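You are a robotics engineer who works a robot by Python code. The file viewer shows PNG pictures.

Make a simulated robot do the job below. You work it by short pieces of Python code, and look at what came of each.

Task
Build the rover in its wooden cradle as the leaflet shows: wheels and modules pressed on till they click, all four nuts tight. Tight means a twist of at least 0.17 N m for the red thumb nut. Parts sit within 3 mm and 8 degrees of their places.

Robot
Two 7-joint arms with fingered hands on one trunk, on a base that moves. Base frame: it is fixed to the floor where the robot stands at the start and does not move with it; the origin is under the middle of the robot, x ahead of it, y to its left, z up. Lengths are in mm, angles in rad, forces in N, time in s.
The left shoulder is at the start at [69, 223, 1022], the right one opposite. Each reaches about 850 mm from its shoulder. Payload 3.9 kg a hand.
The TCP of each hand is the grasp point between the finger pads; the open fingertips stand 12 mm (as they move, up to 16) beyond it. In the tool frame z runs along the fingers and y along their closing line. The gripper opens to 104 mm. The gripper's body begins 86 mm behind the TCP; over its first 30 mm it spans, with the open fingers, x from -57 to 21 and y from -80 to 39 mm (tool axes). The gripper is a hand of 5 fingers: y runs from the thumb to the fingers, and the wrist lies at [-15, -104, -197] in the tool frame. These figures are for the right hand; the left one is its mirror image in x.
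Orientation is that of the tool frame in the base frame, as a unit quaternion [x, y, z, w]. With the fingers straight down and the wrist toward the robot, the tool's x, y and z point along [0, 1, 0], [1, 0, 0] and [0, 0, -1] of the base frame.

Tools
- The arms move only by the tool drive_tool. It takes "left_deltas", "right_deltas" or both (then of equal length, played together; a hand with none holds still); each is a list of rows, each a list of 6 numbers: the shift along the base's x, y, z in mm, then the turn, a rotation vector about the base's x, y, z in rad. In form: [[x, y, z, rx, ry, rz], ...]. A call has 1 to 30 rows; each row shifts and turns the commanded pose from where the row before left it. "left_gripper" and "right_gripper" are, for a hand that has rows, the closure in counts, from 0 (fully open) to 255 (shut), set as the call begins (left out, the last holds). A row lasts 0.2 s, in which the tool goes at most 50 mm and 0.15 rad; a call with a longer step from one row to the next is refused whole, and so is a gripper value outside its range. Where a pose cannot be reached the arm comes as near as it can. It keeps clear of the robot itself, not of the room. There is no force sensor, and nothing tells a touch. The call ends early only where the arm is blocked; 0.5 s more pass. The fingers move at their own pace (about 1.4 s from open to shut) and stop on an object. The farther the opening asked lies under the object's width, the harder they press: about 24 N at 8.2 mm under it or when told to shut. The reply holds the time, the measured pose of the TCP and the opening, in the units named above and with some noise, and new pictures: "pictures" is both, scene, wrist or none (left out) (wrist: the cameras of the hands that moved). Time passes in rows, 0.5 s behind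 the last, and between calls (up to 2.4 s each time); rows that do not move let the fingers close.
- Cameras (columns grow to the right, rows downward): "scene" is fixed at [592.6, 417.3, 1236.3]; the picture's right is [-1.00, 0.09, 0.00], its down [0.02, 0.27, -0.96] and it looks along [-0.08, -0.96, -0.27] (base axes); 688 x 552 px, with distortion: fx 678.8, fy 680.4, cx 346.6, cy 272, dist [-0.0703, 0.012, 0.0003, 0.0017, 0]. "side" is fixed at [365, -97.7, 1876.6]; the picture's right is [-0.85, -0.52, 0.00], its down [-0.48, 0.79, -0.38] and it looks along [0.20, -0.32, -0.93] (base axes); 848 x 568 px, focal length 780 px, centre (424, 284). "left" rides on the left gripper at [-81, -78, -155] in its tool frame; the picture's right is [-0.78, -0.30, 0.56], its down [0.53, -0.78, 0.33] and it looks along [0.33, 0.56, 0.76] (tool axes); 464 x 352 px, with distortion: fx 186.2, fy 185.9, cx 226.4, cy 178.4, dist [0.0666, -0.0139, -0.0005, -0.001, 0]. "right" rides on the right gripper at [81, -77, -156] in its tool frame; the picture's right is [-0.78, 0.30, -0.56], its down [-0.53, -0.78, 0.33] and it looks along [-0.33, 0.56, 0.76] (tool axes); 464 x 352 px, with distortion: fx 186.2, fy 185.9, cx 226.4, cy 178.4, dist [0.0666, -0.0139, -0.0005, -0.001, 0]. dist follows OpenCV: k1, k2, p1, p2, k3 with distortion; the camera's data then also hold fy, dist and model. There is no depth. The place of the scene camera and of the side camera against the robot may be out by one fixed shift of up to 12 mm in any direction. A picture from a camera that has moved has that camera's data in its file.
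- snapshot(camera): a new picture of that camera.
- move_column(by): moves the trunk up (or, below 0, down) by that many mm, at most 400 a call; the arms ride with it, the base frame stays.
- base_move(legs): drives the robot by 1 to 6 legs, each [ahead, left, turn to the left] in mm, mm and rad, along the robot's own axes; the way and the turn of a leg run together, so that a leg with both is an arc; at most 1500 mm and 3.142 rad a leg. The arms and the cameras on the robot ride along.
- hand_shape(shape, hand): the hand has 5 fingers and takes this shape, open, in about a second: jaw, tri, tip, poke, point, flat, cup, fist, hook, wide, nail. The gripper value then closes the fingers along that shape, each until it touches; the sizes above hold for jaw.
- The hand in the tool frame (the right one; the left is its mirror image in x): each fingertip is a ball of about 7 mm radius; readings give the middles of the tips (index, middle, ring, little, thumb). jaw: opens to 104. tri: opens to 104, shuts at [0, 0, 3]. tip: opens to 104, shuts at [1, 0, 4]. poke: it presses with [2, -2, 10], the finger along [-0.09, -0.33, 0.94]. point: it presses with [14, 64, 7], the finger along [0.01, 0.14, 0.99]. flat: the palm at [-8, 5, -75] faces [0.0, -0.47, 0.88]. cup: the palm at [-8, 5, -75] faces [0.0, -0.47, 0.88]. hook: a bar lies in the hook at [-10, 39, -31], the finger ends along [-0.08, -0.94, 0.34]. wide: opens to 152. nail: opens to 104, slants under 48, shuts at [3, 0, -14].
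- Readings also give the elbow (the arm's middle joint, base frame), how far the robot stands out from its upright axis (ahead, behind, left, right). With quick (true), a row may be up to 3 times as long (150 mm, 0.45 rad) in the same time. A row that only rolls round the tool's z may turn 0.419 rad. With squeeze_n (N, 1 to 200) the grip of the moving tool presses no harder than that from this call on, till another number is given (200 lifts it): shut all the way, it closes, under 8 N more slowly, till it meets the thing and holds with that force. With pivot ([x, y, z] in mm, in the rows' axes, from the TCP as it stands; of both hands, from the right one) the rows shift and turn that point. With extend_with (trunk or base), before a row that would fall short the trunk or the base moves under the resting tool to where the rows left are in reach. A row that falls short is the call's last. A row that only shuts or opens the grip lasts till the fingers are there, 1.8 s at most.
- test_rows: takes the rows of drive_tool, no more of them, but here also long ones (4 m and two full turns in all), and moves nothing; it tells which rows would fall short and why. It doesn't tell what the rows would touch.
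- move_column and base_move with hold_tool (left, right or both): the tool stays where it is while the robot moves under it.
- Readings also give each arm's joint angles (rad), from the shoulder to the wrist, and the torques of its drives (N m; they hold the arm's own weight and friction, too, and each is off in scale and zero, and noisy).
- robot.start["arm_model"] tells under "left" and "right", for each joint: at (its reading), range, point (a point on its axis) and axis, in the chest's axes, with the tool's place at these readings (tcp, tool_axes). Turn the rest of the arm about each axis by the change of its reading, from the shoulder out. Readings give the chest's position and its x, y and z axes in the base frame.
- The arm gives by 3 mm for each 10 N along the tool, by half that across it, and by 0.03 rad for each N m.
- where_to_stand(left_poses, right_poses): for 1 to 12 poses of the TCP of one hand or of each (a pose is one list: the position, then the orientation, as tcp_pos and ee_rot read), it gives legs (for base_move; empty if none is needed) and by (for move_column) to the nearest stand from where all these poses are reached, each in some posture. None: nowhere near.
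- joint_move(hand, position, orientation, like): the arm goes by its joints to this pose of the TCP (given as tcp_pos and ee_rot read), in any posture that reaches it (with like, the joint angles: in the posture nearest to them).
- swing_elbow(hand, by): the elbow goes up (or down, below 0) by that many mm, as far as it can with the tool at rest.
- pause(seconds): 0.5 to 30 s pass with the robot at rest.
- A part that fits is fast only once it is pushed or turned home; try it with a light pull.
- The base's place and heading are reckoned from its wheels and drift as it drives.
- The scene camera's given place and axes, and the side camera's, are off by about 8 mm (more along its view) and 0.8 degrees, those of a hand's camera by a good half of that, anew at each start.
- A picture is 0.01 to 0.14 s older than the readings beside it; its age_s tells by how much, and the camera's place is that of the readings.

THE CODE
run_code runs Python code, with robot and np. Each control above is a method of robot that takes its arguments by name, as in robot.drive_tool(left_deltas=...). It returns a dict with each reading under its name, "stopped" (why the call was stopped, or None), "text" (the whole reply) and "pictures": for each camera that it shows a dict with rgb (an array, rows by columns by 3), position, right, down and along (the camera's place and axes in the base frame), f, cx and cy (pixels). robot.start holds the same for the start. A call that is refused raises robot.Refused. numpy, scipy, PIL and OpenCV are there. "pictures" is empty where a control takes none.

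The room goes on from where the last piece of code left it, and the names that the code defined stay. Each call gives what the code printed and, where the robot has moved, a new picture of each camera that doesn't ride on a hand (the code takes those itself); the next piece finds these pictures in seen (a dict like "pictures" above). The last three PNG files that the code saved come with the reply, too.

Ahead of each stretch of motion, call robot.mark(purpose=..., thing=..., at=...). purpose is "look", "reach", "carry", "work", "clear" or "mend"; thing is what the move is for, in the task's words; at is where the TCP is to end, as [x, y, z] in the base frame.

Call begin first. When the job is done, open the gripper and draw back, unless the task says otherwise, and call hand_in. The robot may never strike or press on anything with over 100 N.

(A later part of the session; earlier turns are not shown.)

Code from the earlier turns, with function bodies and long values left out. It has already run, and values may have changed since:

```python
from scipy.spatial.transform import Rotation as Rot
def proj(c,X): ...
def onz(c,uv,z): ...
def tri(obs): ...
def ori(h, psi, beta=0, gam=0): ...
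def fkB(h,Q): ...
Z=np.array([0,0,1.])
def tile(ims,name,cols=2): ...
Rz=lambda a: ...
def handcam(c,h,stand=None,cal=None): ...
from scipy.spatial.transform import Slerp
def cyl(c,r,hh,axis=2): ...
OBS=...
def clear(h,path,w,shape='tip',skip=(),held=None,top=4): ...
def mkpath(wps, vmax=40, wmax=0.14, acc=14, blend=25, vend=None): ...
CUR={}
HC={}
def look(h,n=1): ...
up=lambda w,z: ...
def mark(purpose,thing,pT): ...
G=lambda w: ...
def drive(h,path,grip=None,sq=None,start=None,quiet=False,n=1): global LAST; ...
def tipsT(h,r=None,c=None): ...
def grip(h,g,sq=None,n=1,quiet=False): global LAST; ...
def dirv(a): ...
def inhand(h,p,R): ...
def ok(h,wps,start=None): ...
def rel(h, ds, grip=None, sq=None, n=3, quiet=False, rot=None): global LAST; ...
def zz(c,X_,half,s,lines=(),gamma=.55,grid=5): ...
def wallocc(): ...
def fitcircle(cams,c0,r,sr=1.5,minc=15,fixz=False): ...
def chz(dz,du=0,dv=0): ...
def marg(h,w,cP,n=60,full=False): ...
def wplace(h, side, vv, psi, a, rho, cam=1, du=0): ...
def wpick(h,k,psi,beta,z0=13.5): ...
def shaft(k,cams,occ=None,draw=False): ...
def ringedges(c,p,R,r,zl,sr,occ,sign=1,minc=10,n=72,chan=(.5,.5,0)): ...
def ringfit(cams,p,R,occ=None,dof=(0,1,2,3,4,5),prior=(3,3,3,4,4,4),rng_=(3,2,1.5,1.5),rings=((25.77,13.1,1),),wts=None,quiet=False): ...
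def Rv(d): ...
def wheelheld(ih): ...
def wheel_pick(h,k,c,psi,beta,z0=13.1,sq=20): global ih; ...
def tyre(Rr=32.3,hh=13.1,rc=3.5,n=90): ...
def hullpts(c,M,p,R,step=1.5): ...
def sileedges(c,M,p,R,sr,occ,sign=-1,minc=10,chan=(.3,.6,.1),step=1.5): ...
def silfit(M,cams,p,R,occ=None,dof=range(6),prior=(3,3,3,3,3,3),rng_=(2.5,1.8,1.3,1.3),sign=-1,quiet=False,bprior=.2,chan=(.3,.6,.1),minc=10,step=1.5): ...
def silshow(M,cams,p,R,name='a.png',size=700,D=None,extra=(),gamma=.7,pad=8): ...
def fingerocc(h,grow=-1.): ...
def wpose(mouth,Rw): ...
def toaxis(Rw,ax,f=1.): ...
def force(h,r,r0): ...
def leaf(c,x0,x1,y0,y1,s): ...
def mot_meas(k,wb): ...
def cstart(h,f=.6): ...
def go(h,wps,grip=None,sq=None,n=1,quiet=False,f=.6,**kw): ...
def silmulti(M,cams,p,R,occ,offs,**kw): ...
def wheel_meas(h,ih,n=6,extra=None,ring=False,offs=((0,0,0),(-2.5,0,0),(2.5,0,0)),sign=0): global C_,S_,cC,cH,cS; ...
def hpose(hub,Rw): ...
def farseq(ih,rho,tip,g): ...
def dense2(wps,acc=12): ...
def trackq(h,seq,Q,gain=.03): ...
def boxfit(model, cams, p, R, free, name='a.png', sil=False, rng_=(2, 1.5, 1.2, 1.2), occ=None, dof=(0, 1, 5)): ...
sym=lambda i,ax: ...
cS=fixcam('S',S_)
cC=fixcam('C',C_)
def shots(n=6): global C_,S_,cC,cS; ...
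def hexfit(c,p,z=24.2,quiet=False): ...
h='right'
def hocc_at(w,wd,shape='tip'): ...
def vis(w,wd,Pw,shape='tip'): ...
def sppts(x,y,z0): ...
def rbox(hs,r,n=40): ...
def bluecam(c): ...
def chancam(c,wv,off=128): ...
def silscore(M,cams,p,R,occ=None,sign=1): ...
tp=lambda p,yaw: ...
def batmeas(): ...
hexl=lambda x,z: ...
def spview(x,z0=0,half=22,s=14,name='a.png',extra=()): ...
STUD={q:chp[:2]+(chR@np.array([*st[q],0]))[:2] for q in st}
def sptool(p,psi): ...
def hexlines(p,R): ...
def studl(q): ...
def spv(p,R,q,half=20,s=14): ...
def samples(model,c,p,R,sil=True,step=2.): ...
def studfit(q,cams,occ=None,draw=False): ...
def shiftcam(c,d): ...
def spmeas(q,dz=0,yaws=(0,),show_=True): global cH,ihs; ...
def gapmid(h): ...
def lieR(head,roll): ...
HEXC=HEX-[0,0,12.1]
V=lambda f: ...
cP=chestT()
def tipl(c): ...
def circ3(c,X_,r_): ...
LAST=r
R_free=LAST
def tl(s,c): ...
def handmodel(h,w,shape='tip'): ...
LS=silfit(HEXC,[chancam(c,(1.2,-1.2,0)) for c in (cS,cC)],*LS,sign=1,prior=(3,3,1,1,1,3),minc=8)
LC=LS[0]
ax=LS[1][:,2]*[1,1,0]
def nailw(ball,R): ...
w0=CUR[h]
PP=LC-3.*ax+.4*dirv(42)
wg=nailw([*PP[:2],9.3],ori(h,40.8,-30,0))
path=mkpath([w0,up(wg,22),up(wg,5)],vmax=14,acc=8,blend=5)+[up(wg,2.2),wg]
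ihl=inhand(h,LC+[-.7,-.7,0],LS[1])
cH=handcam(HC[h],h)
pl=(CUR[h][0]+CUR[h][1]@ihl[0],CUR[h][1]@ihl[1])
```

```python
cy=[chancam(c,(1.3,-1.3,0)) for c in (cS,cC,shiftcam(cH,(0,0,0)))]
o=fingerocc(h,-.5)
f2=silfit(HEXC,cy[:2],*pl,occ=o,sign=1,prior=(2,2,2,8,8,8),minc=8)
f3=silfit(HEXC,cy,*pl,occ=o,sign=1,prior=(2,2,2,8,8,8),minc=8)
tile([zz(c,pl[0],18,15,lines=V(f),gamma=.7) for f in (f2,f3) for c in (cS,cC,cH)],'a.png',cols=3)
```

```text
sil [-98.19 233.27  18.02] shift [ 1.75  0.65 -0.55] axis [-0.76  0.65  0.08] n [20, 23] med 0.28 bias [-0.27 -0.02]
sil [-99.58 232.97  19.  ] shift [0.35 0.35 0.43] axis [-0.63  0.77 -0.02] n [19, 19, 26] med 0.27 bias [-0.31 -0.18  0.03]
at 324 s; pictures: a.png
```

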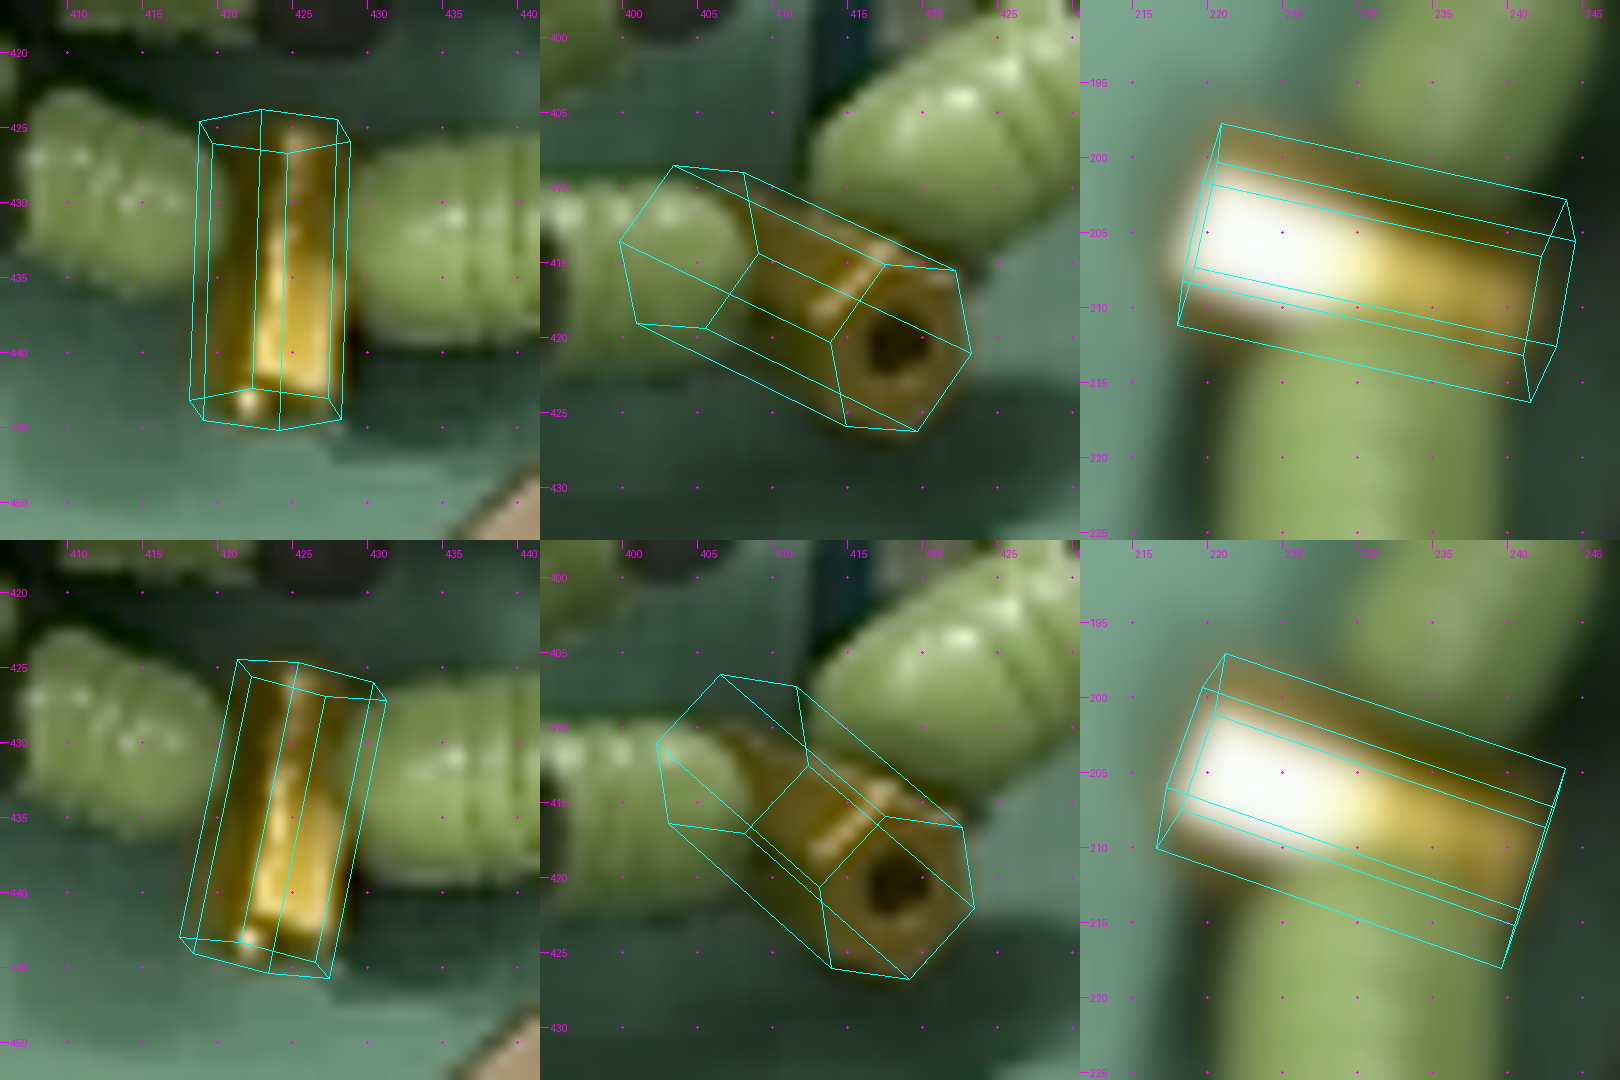

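```python
shots(16); look(h,12); cH=handcam(HC[h],h)
tile([zz(c,pl[0],15,20,gamma=.6) for c in (cS,cC,cH)],'a.png',cols=3)
A1,e=tri([(cS,np.array([422.9,441.6])),(cC,np.array([417.3,413.8]))]); print(A1,e)
for z in (20,21,22,23,24,25,26):
    X=onz(cS,np.array([425.4,425.3]),z); print(z,X.round(1),proj(cC,X).round(1),np.linalg.norm(X-A1).round(1),np.degrees(np.arcsin((A1-X)[2]/np.linalg.norm(X-A1))).round(1))
```

```text
[-105.85  240.58   26.75] [[-0.1, -0.1], [0.1, 0.0]]
20 [-90.8 224.2  20. ] [[406.3 411.3]] 23.2 16.9
21 [-91.  224.3  21. ] [[406.4 410.5]] 22.8 14.6
22 [-91.1 224.4  22. ] [[406.5 409.8]] 22.4 12.3
23 [-91.3 224.6  23. ] [[406.6 409. ]] 22.0 9.8
24 [-91.4 224.7  24. ] [[406.8 408.3]] 21.6 7.3
25 [-91.6 224.8  25. ] [[406.9 407.5]] 21.3 4.7
26 [-91.7 225.   26. ] [[407.  406.8]] 21.1 2.0
at 324 s; pictures: a.png
```

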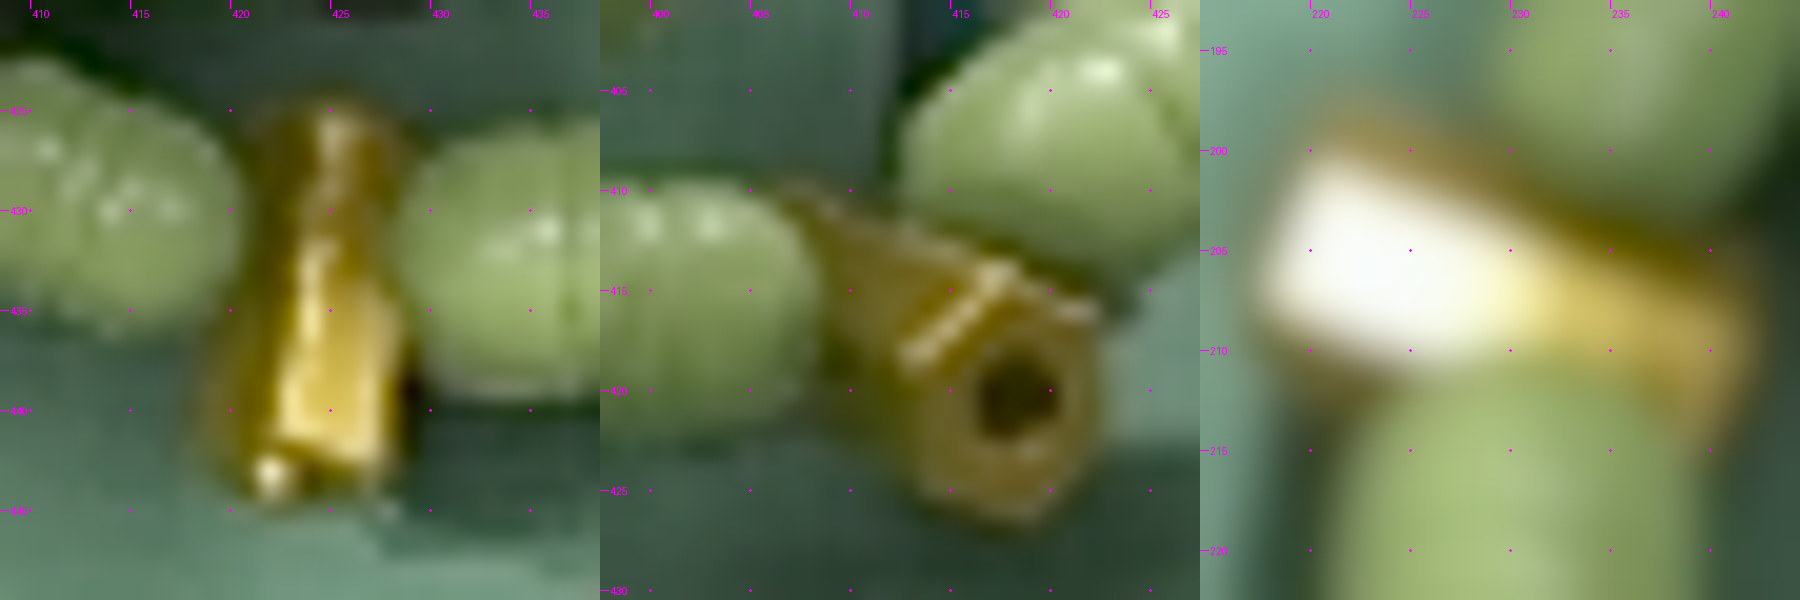

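```python
a_=np.array([-14.7,16.2,4.75]); a_/=np.linalg.norm(a_)   # toward the foot
footc=A1-6.7*np.array([.14,-.15,.98])+.6*a_; print(footc,proj(cC,footc))
zs=-a_; xs=np.cross(Z,zs); xs/=np.linalg.norm(xs); Rsp=np.c_[xs,np.cross(zs,xs),zs]
ihs=inhand(h,footc,Rsp); print(ihs[0],ihs[1][:,2])
def upright(foot,psi):
    z_t=ihs[1][:,2]; y_t=np.array([0,1.,0])-z_t[1]*z_t; y_t/=np.linalg.norm(y_t); Mt=np.c_[y_t,np.cross(z_t,y_t),z_t]; R=Rz(np.radians(psi))@Mt.T
    return np.array(foot,float)-R@ihs[0],R
for q in 'BD':
  for psi in range(0,181,15):
    cl=[clear(h,[upright([*STUD[q],z],psi)],12,'nail',skip=('stud'+q,'sp3'),top=1)[0] for z in range(36,72,2)]
    zmin=next((36+2*i for i,c in enumerate(cl) if c[0]>1.5),99)
    w=upright([*STUD[q],67],psi)
    print(q,psi,'foot zmin',zmin,cl[max((zmin-38)//2,0) if zmin<99 else -1][1:3],vis(w,12,sppts(*STUD[q],67),'nail'),marg(h,w,cP,n=40))
```

```text
[-107.18  242.02   20.31] [[418.35 419.94]]
[15.47 -1.45 -5.67] [-0.95  0.02 -0.31]
B 0 foot zmin 46 ('Wnl', 'tip') [46, 0] -94
B 15 foot zmin 52 ('Wnl', 'fin') [26, 0] -36
B 30 foot zmin 60 ('Wnl', 'fin') [26, 0] 0
B 45 foot zmin 62 ('Wnl', 'fin') [26, 0] 0
B 60 foot zmin 64 ('Wnl', 'fin') [30, 0] 0.33
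B 75 foot zmin 64 ('Wnl', 'fin') [34, 0] 0.31
B 90 foot zmin 62 ('Wnl', 'fin') [38, 0] 0.23
B 105 foot zmin 56 ('Wnl', 'fin') [53, 46] 0.22
B 120 foot zmin 48 ('Wnl', 'fin') [73, 80] 0.3
B 135 foot zmin 99 ('Wnr', 'cam') [73, 92] 0.43
B 150 foot zmin 99 ('Wnr', 'cam') [73, 100] 0.62
B 165 foot zmin 99 ('chassis', 'cam') [80, 100] 0.84
B 180 foot zmin 99 ('sp1', 'cam') [84, 100] 0.79
D 0 foot zmin 68 ('sp4', 'cam') [23, 0] 0
D 15 foot zmin 58 ('Wnr', 'fin') [0, 0] 0.23
D 30 foot zmin 52 ('Wnr', 'fin') [0, 0] 0.28
D 45 foot zmin 50 ('Wnr', 'tip') [0, 0] 0.12
D 60 foot zmin 46 ('Wnr', 'curl') [0, 0] 0.0
D 75 foot zmin 52 ('Wnr', 'fin') [11, 0] -24
D 90 foot zmin 60 ('Wnr', 'fin') [34, 0] -12
D 105 foot zmin 64 ('Wnr', 'fin') [53, 53] 0.07
D 120 foot zmin 64 ('Wnr', 'fin') [69, 84] 0.22
D 135 foot zmin 64 ('Wnr', 'fin') [73, 96] 0.41
D 150 foot zmin 62 ('Wnr', 'fin') [80, 100] 0.6
D 165 foot zmin 62 ('deckf', 'cam') [88, 100] 0.77
D 180 foot zmin 66 ('deckf', 'cam') [100, 100] 0.5
at 324 s; pictures: none, as the robot has not moved
```

```python
q='B'; w0=CUR[h]; wE=upright([*STUD[q],69],120)
def blendR(R0,R1,t): return Slerp([0,1],Rot.from_matrix([R0,R1]))([t]).as_matrix()[0]
fp=lambda foot,R:(np.array(foot,float)-R@ihs[0],R)
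seq=[fp((-85,245,42),blendR(w0[1],wE[1],.1)),fp((-45,215,62),blendR(w0[1],wE[1],.5)),fp((-32,135,80),blendR(w0[1],wE[1],.92)),upright([*STUD[q],80],120),wE]
path=mkpath([w0]+seq,vmax=30,wmax=.13,acc=10,blend=18)
held=np.c_[ihs[0]+np.array([[0,0,z] for z in (5,12,19)])@ihs[1].T,np.full(3,7.)]
print(len(path),ok(h,path+[upright([*STUD[q],48],120)]),clear(h,path[:-1],12,'nail',skip=('sp3',),held=held,top=6),clear(h,[upright([*STUD[q],50],120)],20,'nail',skip=('sp3','studB'),top=6))
Qs,m=trackq(h,[w0]+seq+[upright([*STUD[q],48],120)],LAST['right_joint angles']); print(m.min(0).round(2),Qs[-1].round(2))
pp,RR,ps_,axs=fkB(h,Qs); print((ps_[-1]@cP[1].T+cP[0]).round(0))
```

```text
20 True [(8.4, 'studB', 'held', 18), (11.3, 'son', 'fin', 0), (14.2, 'mat', 'held', 0), (16.2, 'sonb', 'fin', 1), (18.2, 'Wnl', 'held', 18), (22.2, 'table', 'held', 0)] [(4.8, 'Wnl', 'fin', 0), (10.0, 'Mnl', 'fin', 0), (14.1, 'bat', 'fin', 0), (15.9, 'n3', 'cam', 0), (17.6, 'hwB', 'fin', 0), (17.6, 'mat', 'cam', 0)]
[1.53 0.47 0.96 0.28 1.97 1.08 1.79] [ 1.23  0.64 -1.59  2.2   0.09 -0.42 -0.26]
[[-407. -144.  263.]
 [-406. -213.  264.]
 [-333. -272.  232.]
 [-154. -391.  152.]
 [-136. -295.  141.]
 [-136.  -89.  135.]
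 [-117.  -39.  122.]]
at 324 s; pictures: scene, side
```

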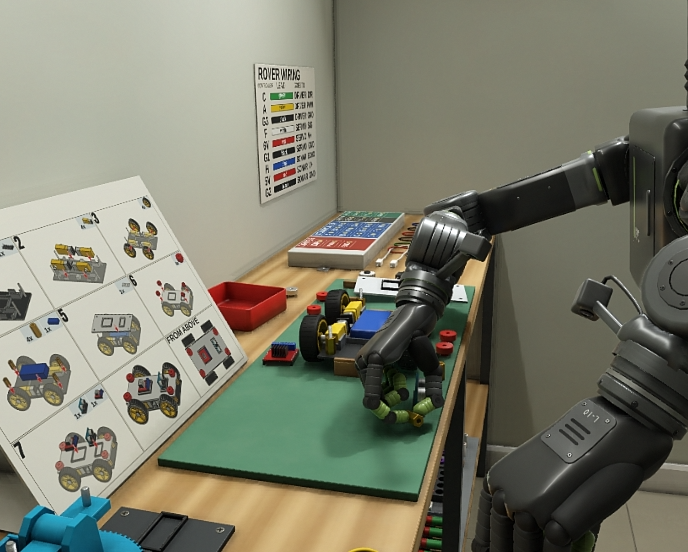

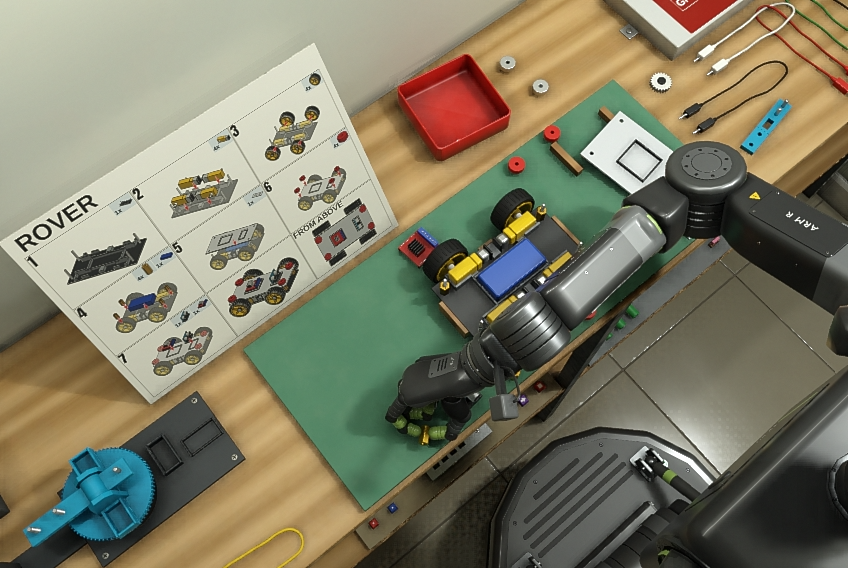

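```python
mark('carry','spacer',upright([*STUD[q],48],120)[0])
drive(h,path,start=cstart(h),n=10); R_free=LAST; print(LAST['right_elbow'])
shots(12); cH=handcam(HC[h],h)
ps,Rs=CUR[h][0]+CUR[h][1]@ihs[0],CUR[h][1]@ihs[1]; print(ps,Rs[:,2]); spv(ps,Rs,q)
```

```text
right t 328.7 at [-28.9  94.3  81.5] err [ 0.91  0.01 -0.48] [ 0.02  0.   -0.12] w 7.1 idx [  4.4   9.2 -14. ] th [  3.5 -12.6 -15.2] q [ 1.55  0.6  -1.86  2.22 -0.21 -0.47  0.25]
[230.5, -835.7, 1085.3]
[-37.17  88.23  68.51] [ 0. -0.  1.]
at 329 s; pictures: scene, side, a.png
```

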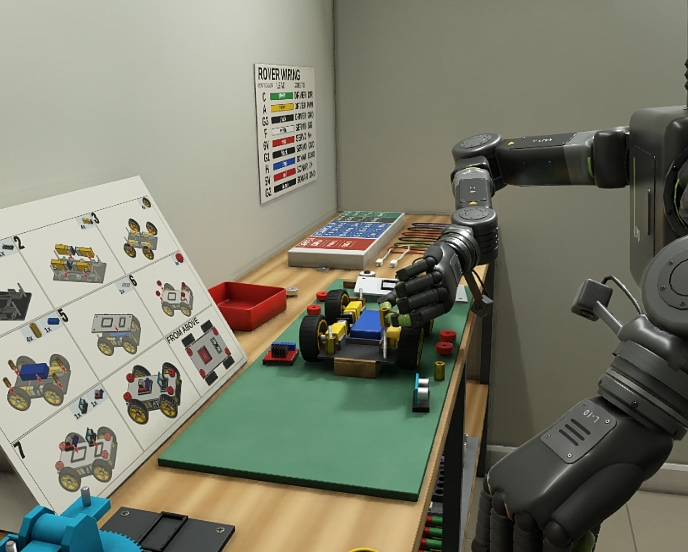

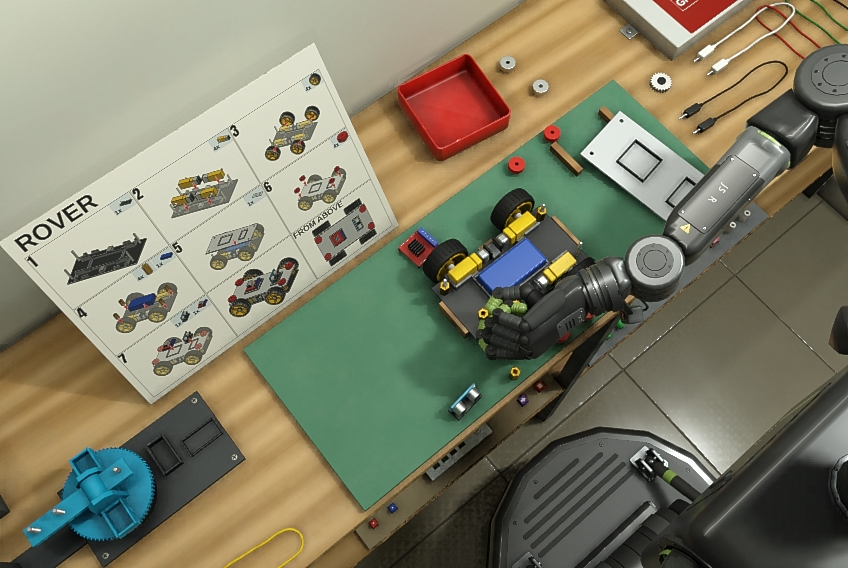

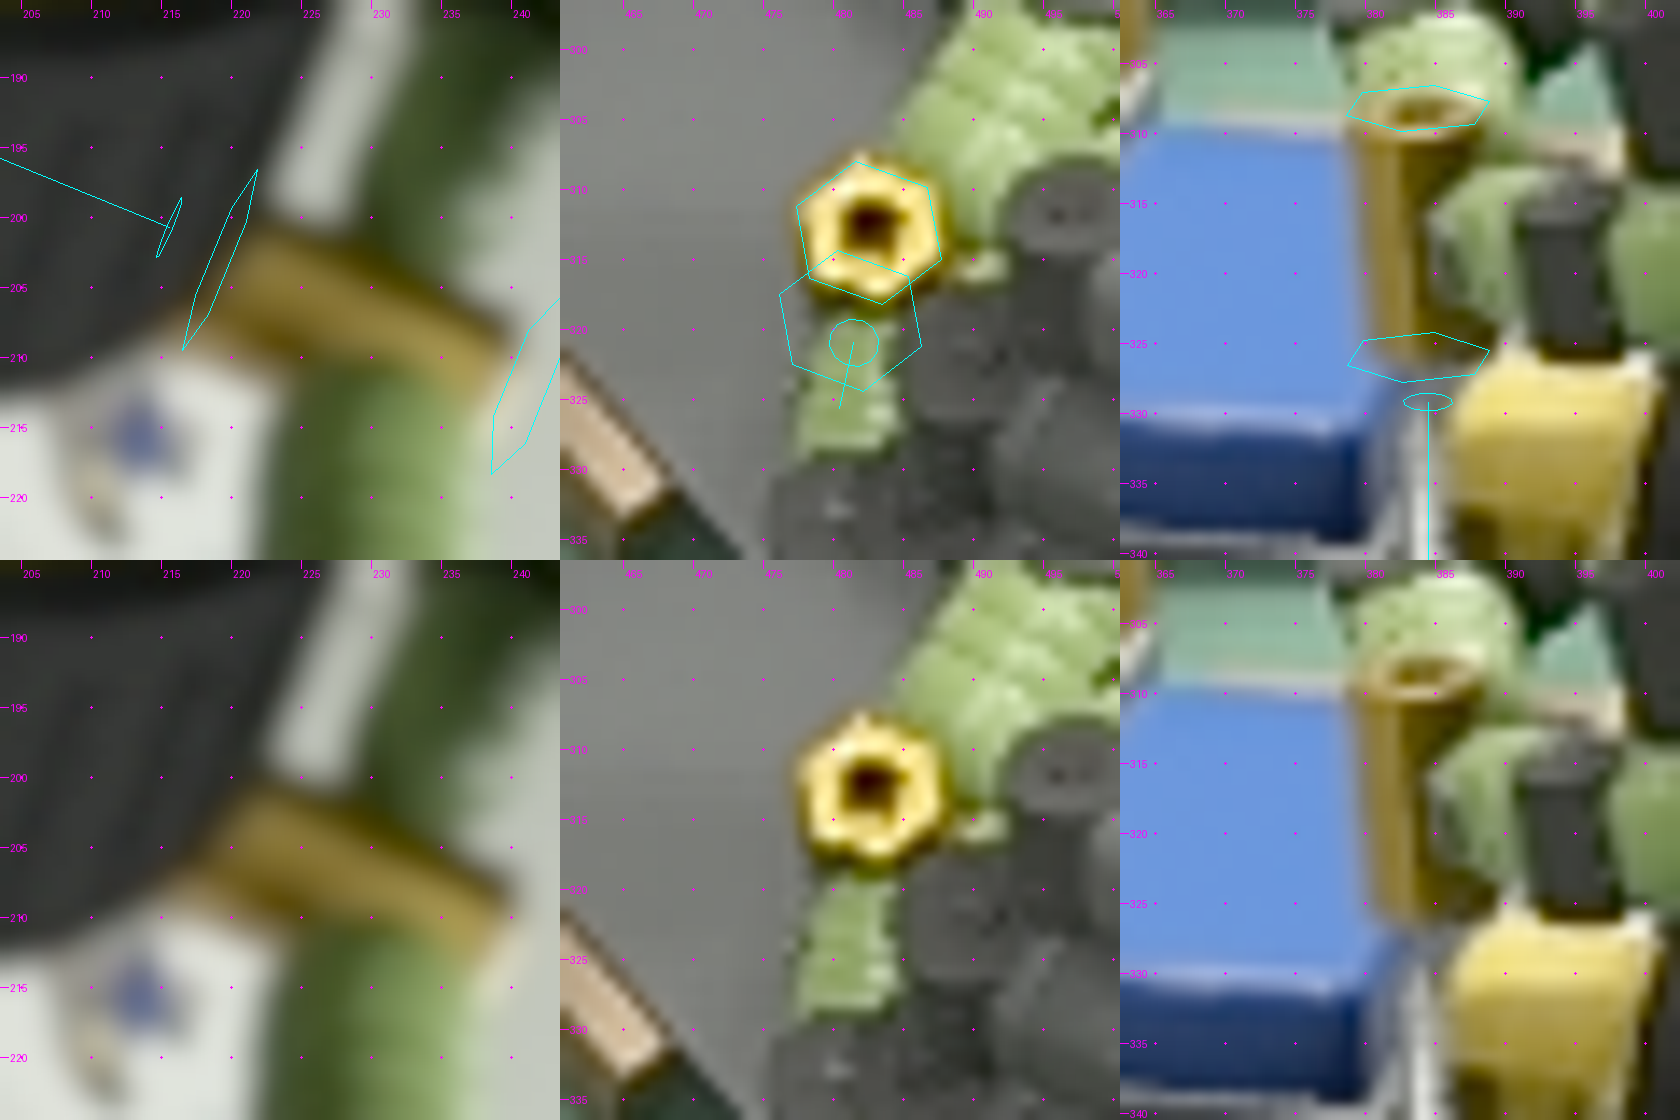

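```python
ihs=inhand(h,ps+[-1,-1.2,.5],Rot.from_rotvec(np.radians([-2.6,2.3,0])).as_matrix()@Rs)
pf=spmeas(q,0,yaws=(0,-6,6))
```

```text
pred [-38.17  87.03  69.01]
88.7 [-38.46  86.45  68.07] [0.07 0.05 1.  ] 120.6
88.4 [-38.57  86.39  67.99] [0.07 0.05 1.  ] 119.8
88.3 [-38.62  86.43  68.03] [0.07 0.05 1.  ] 119.6
87.7 [-38.69  85.82  68.15] [0.08 0.07 0.99] 118.1
stud-foot [0.4  1.74]
at 329 s; pictures: a.png
```

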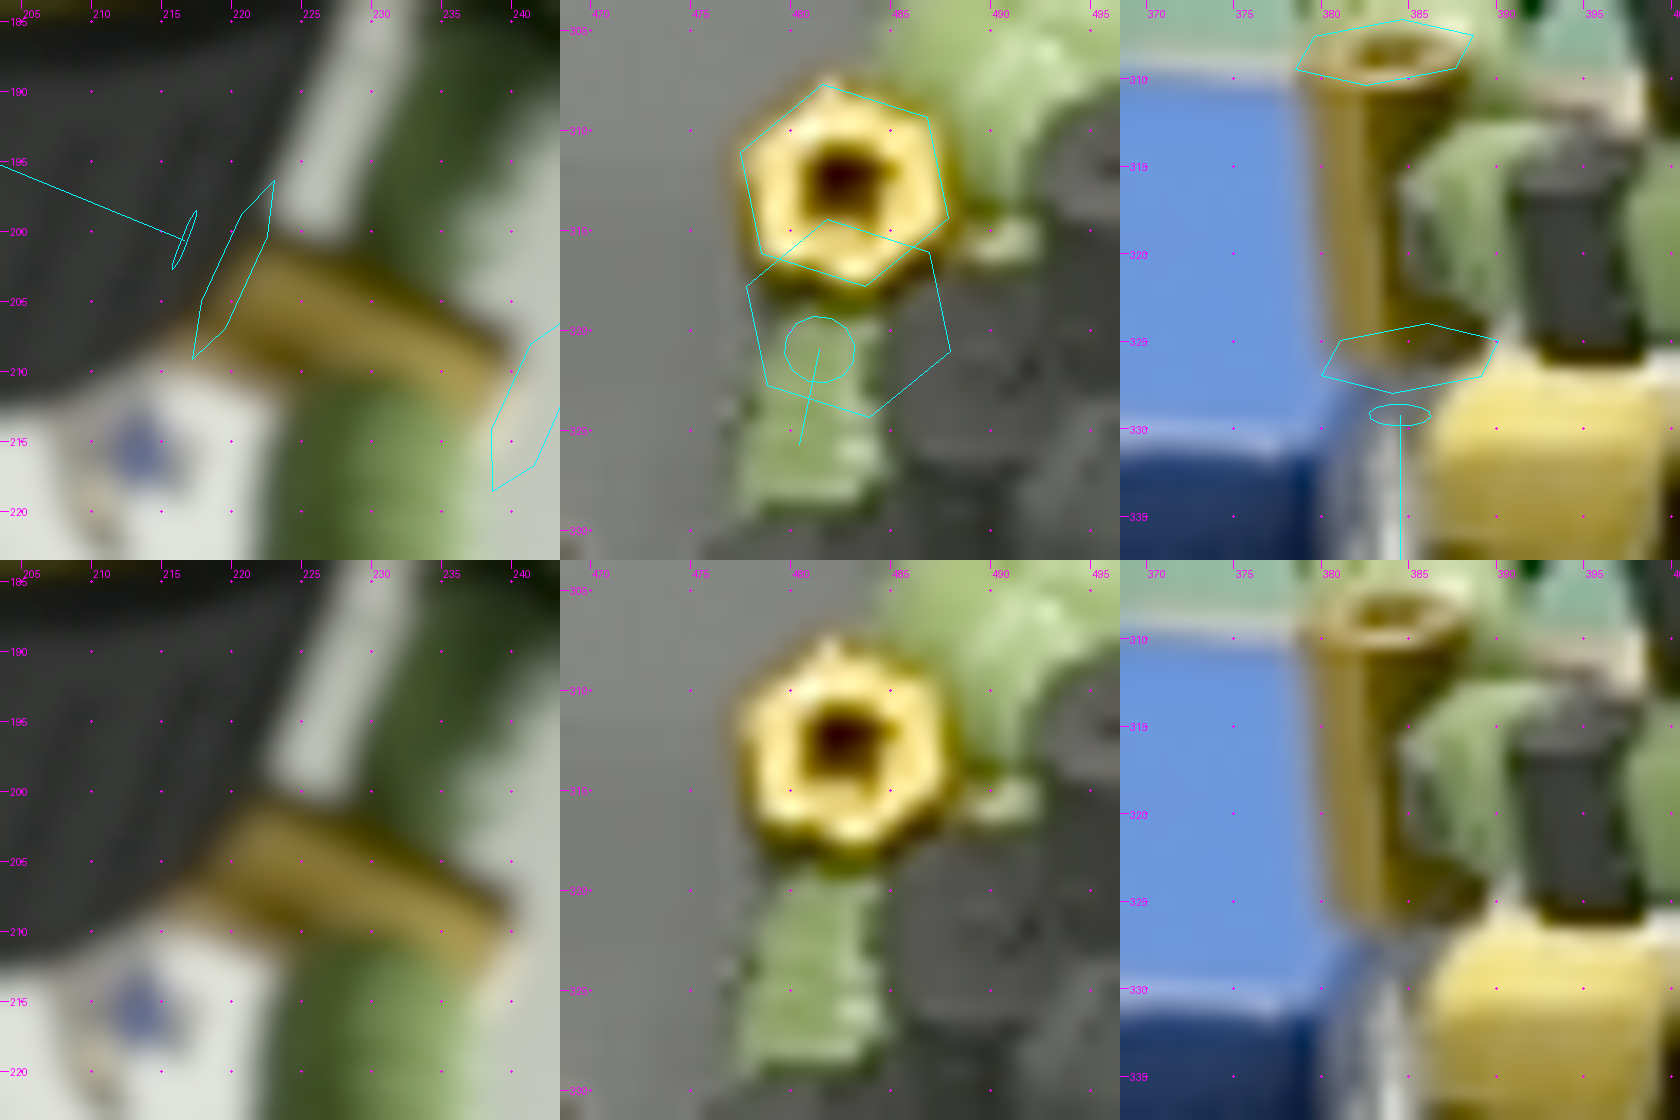

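```python
ihs=inhand(h,*pf)
rel(h,[(.05,1.2,-1,1.45,-2.0,0),(0,0,-1.2)],n=8)
pf=spmeas(q,0)
```

```text
right t 329.4 at [-30.3  95.4  79.1] err [-0.51 -0.07 -0.67] [ 0.22 -0.07 -0.09] w 7.1 idx [  4.4   9.2 -14. ] th [  3.5 -12.6 -15.2] q [ 1.48  0.61 -1.83  2.21 -0.3  -0.47  0.24]
pred [-39.33  87.96  65.13]
86.7 [-38.29  87.3   65.24] [0.04 0.03 1.  ] 120.3
85.6 [-38.43  87.39  65.16] [0.05 0.03 1.  ] 119.8
85.1 [-38.51  87.42  64.99] [0.05 0.02 1.  ] 120.0
84.9 [-38.69  87.48  64.89] [0.06 0.02 1.  ] 118.8
stud-foot [0.23 0.9 ]
at 329 s; pictures: scene, side, a.png
```

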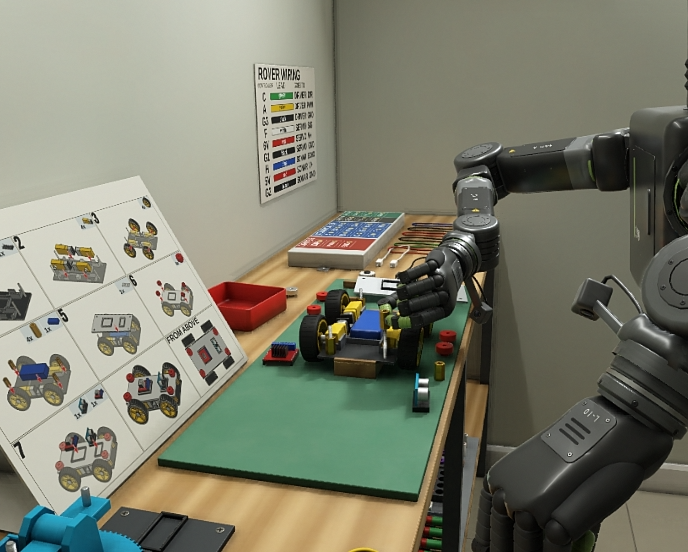

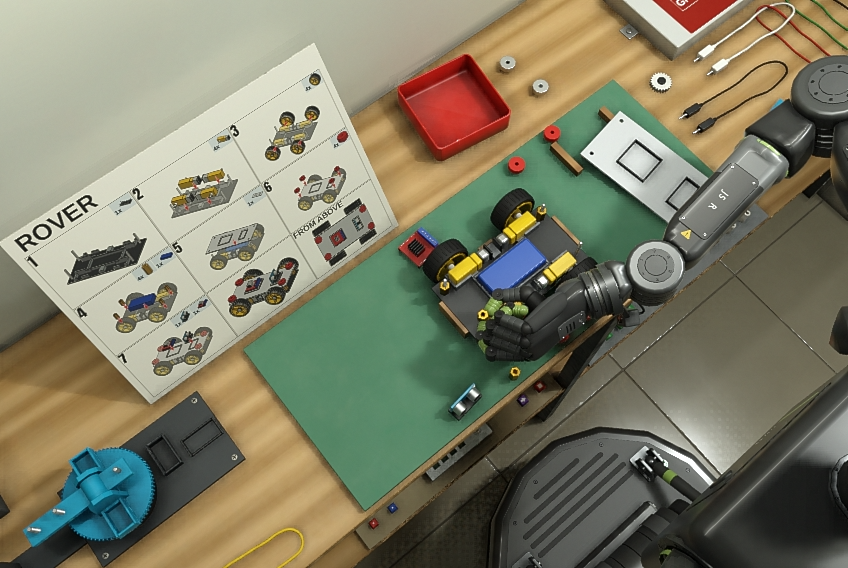

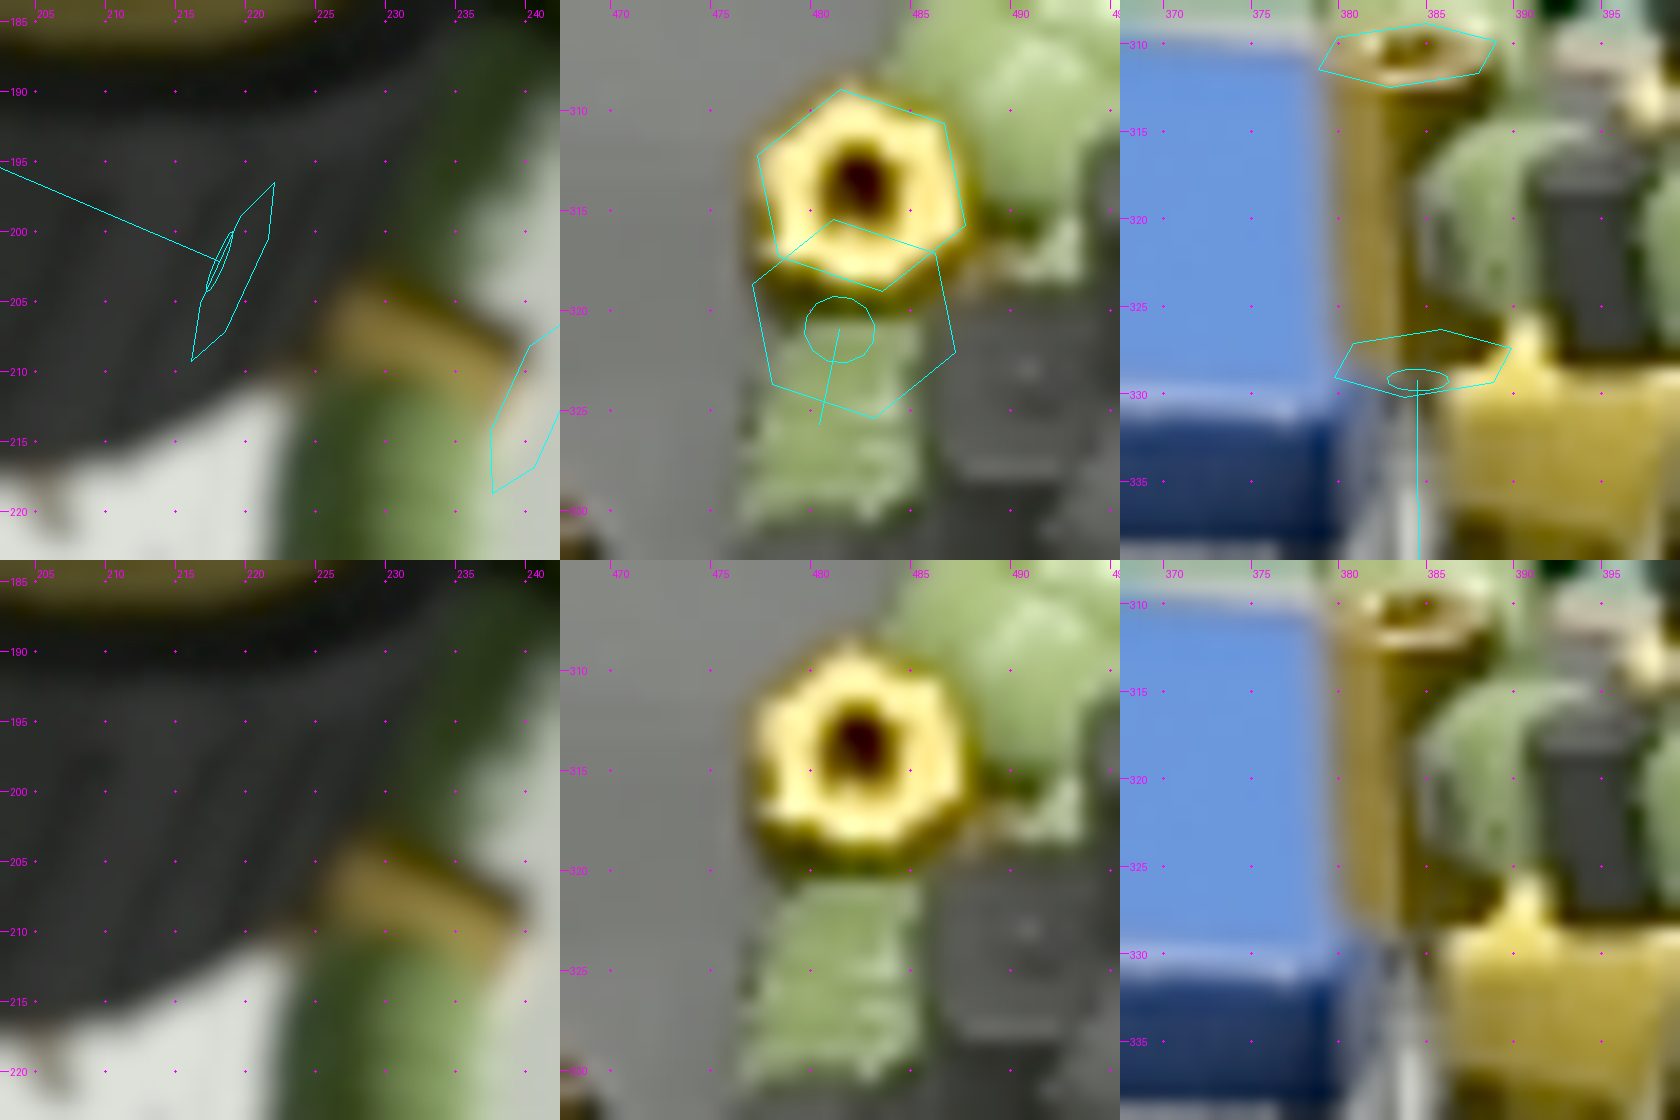

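```python
ihs=inhand(h,*pf)
rel(h,[(.25,.65,-.3),(0,0,-1.7),(0,0,-3.3)],n=8); print(force(h,LAST,R_free))
pf=spmeas(q,0)
```

```text
right t 330.3 at [-30.4  95.1  74.6] err [-0.81 -1.05  0.07] [ 0.15 -0.14 -0.08] w 7.0 idx [  4.4   9.2 -14. ] th [  3.5 -12.6 -15.2] q [ 1.46  0.61 -1.83  2.2  -0.31 -0.46  0.24]
(array([-0.1,  0.4,  0.2]), array([-0.2 ,  0.09,  0.1 , -0.07, -0.04,  0.03, -0.02]))
pred [-38.32  86.95  60.68]
85.9 [-37.53  86.64  60.29] [0.03 0.11 0.99] 118.6
84.6 [-37.37  86.74  60.53] [0.03 0.08 1.  ] 121.0
83.9 [-37.54  86.63  60.53] [0.03 0.12 0.99] 118.4
83.7 [-37.59  86.77  60.54] [0.03 0.11 0.99] 117.9
stud-foot [-0.53  1.55]
at 330 s; pictures: scene, side, a.png
```

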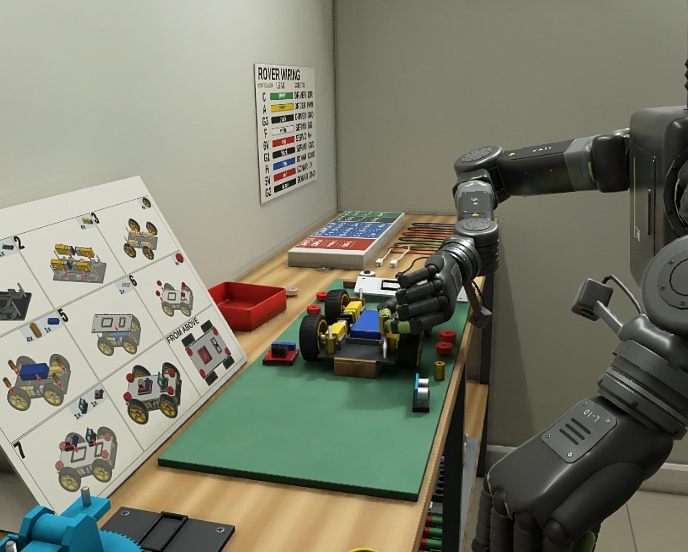

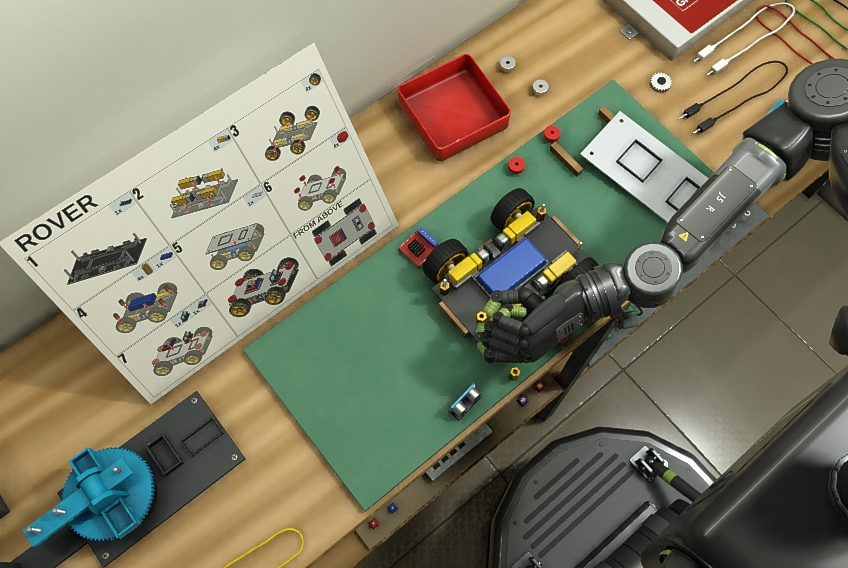

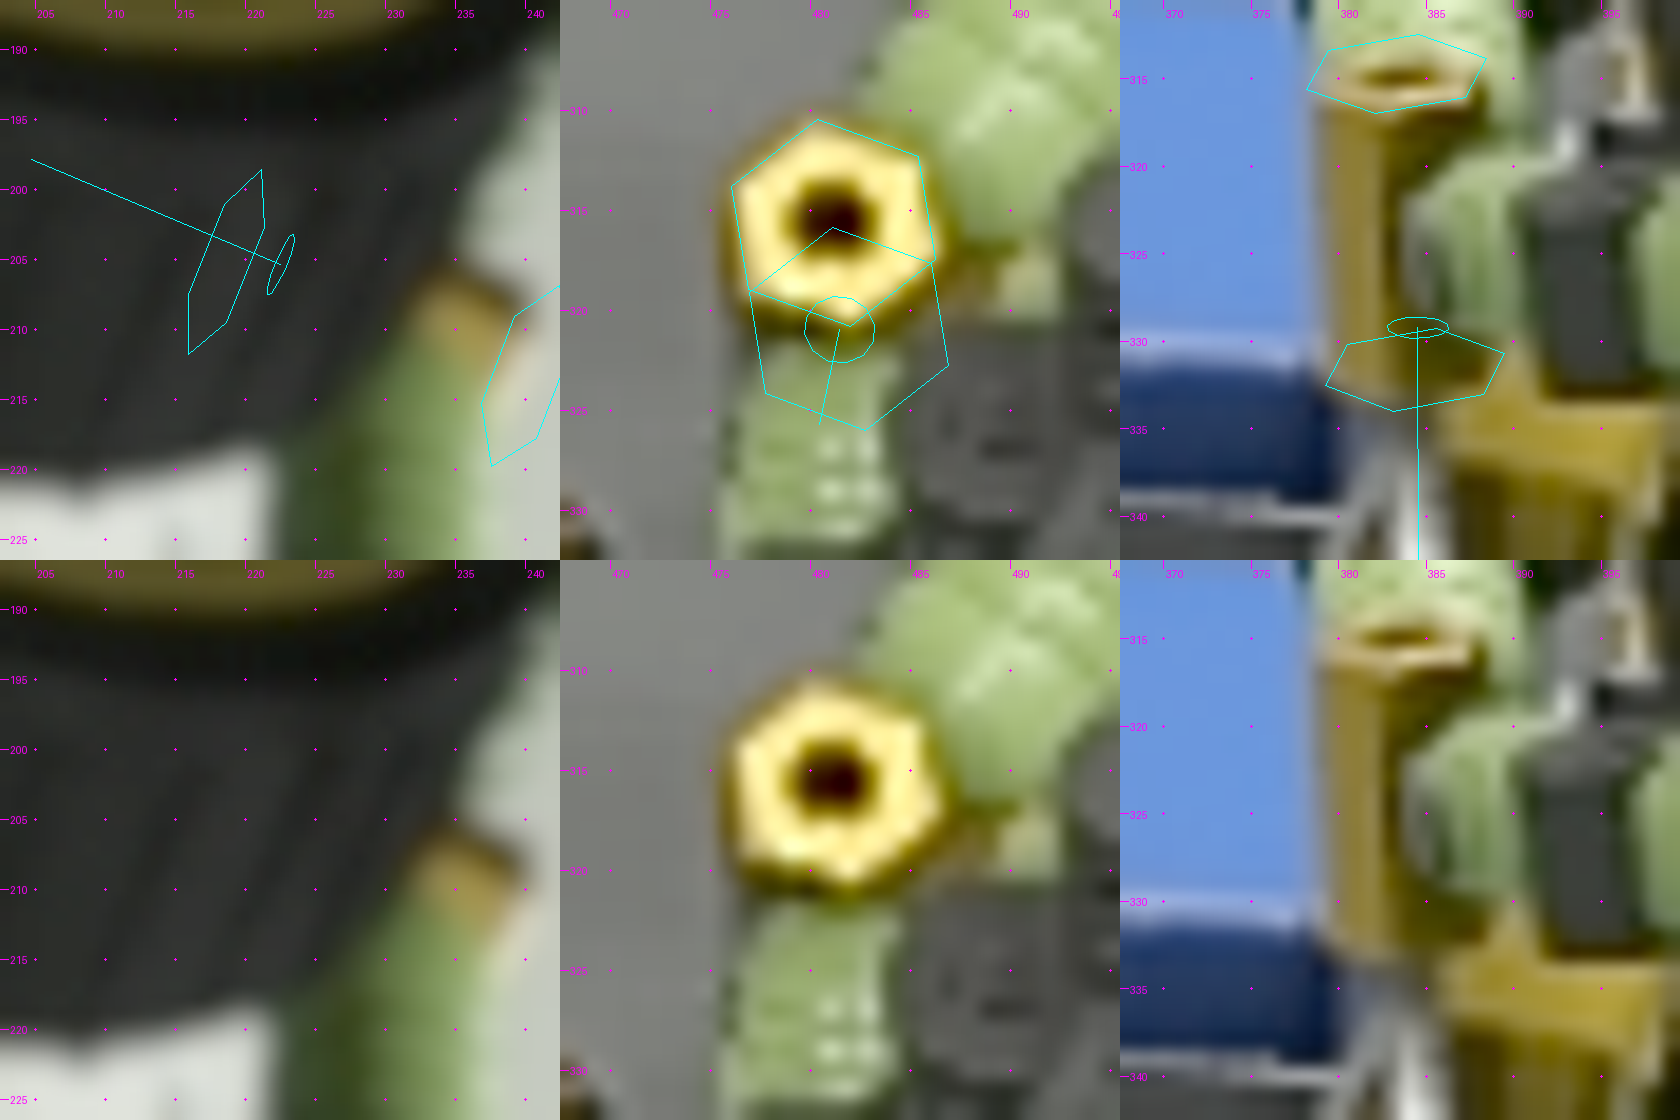

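```python
w0=CUR[h]; print(clear(h,[up(w0,-8)],20,'nail',skip=('sp3','studB'),top=4))
rel(h,[(-.2,0,-4),(0,0,-3.5)],n=1); print(force(h,LAST,R_free))
grip(h,G(22))
OBS['sp3']=cyl((*STUD['B'],37.1),6.9,12.1); shots(6)
tile([zz(cC,np.array([-38,88,45]),30,12),zz(cS,np.array([-38,88,45]),30,12)],'a.png')
```

```text
[(5.1, 'Wnl', 'fin', 0), (12.2, 'Mnl', 'fin', 0), (12.7, 'n3', 'cam', 0), (13.2, 'mat', 'cam', 0)]
right t 331.1 at [-30.1  94.2  68.4] err [-0.31 -1.93  1.41] [ 0.22 -0.12 -0.07] w 7.0 idx [  4.4   9.2 -14. ] th [  3.5 -12.6 -15.2] q [ 1.43  0.61 -1.82  2.19 -0.33 -0.46  0.24]
(array([ 0.3,  0.9, -0.1]), array([-0.05, -0.01, -0.  ,  0.02, -0.01, -0.01,  0.  ]))
right t 332.5 at [-29.8  94.3  68.8] err [-0.03 -1.84  1.75] [ 0.21 -0.15 -0.08] w 21.6 idx [  1.8  17.7 -14.2] th [  1.6 -18.9 -14.2] q [ 1.44  0.61 -1.82  2.19 -0.33 -0.46  0.24]
at 333 s; pictures: scene, side, a.png
```

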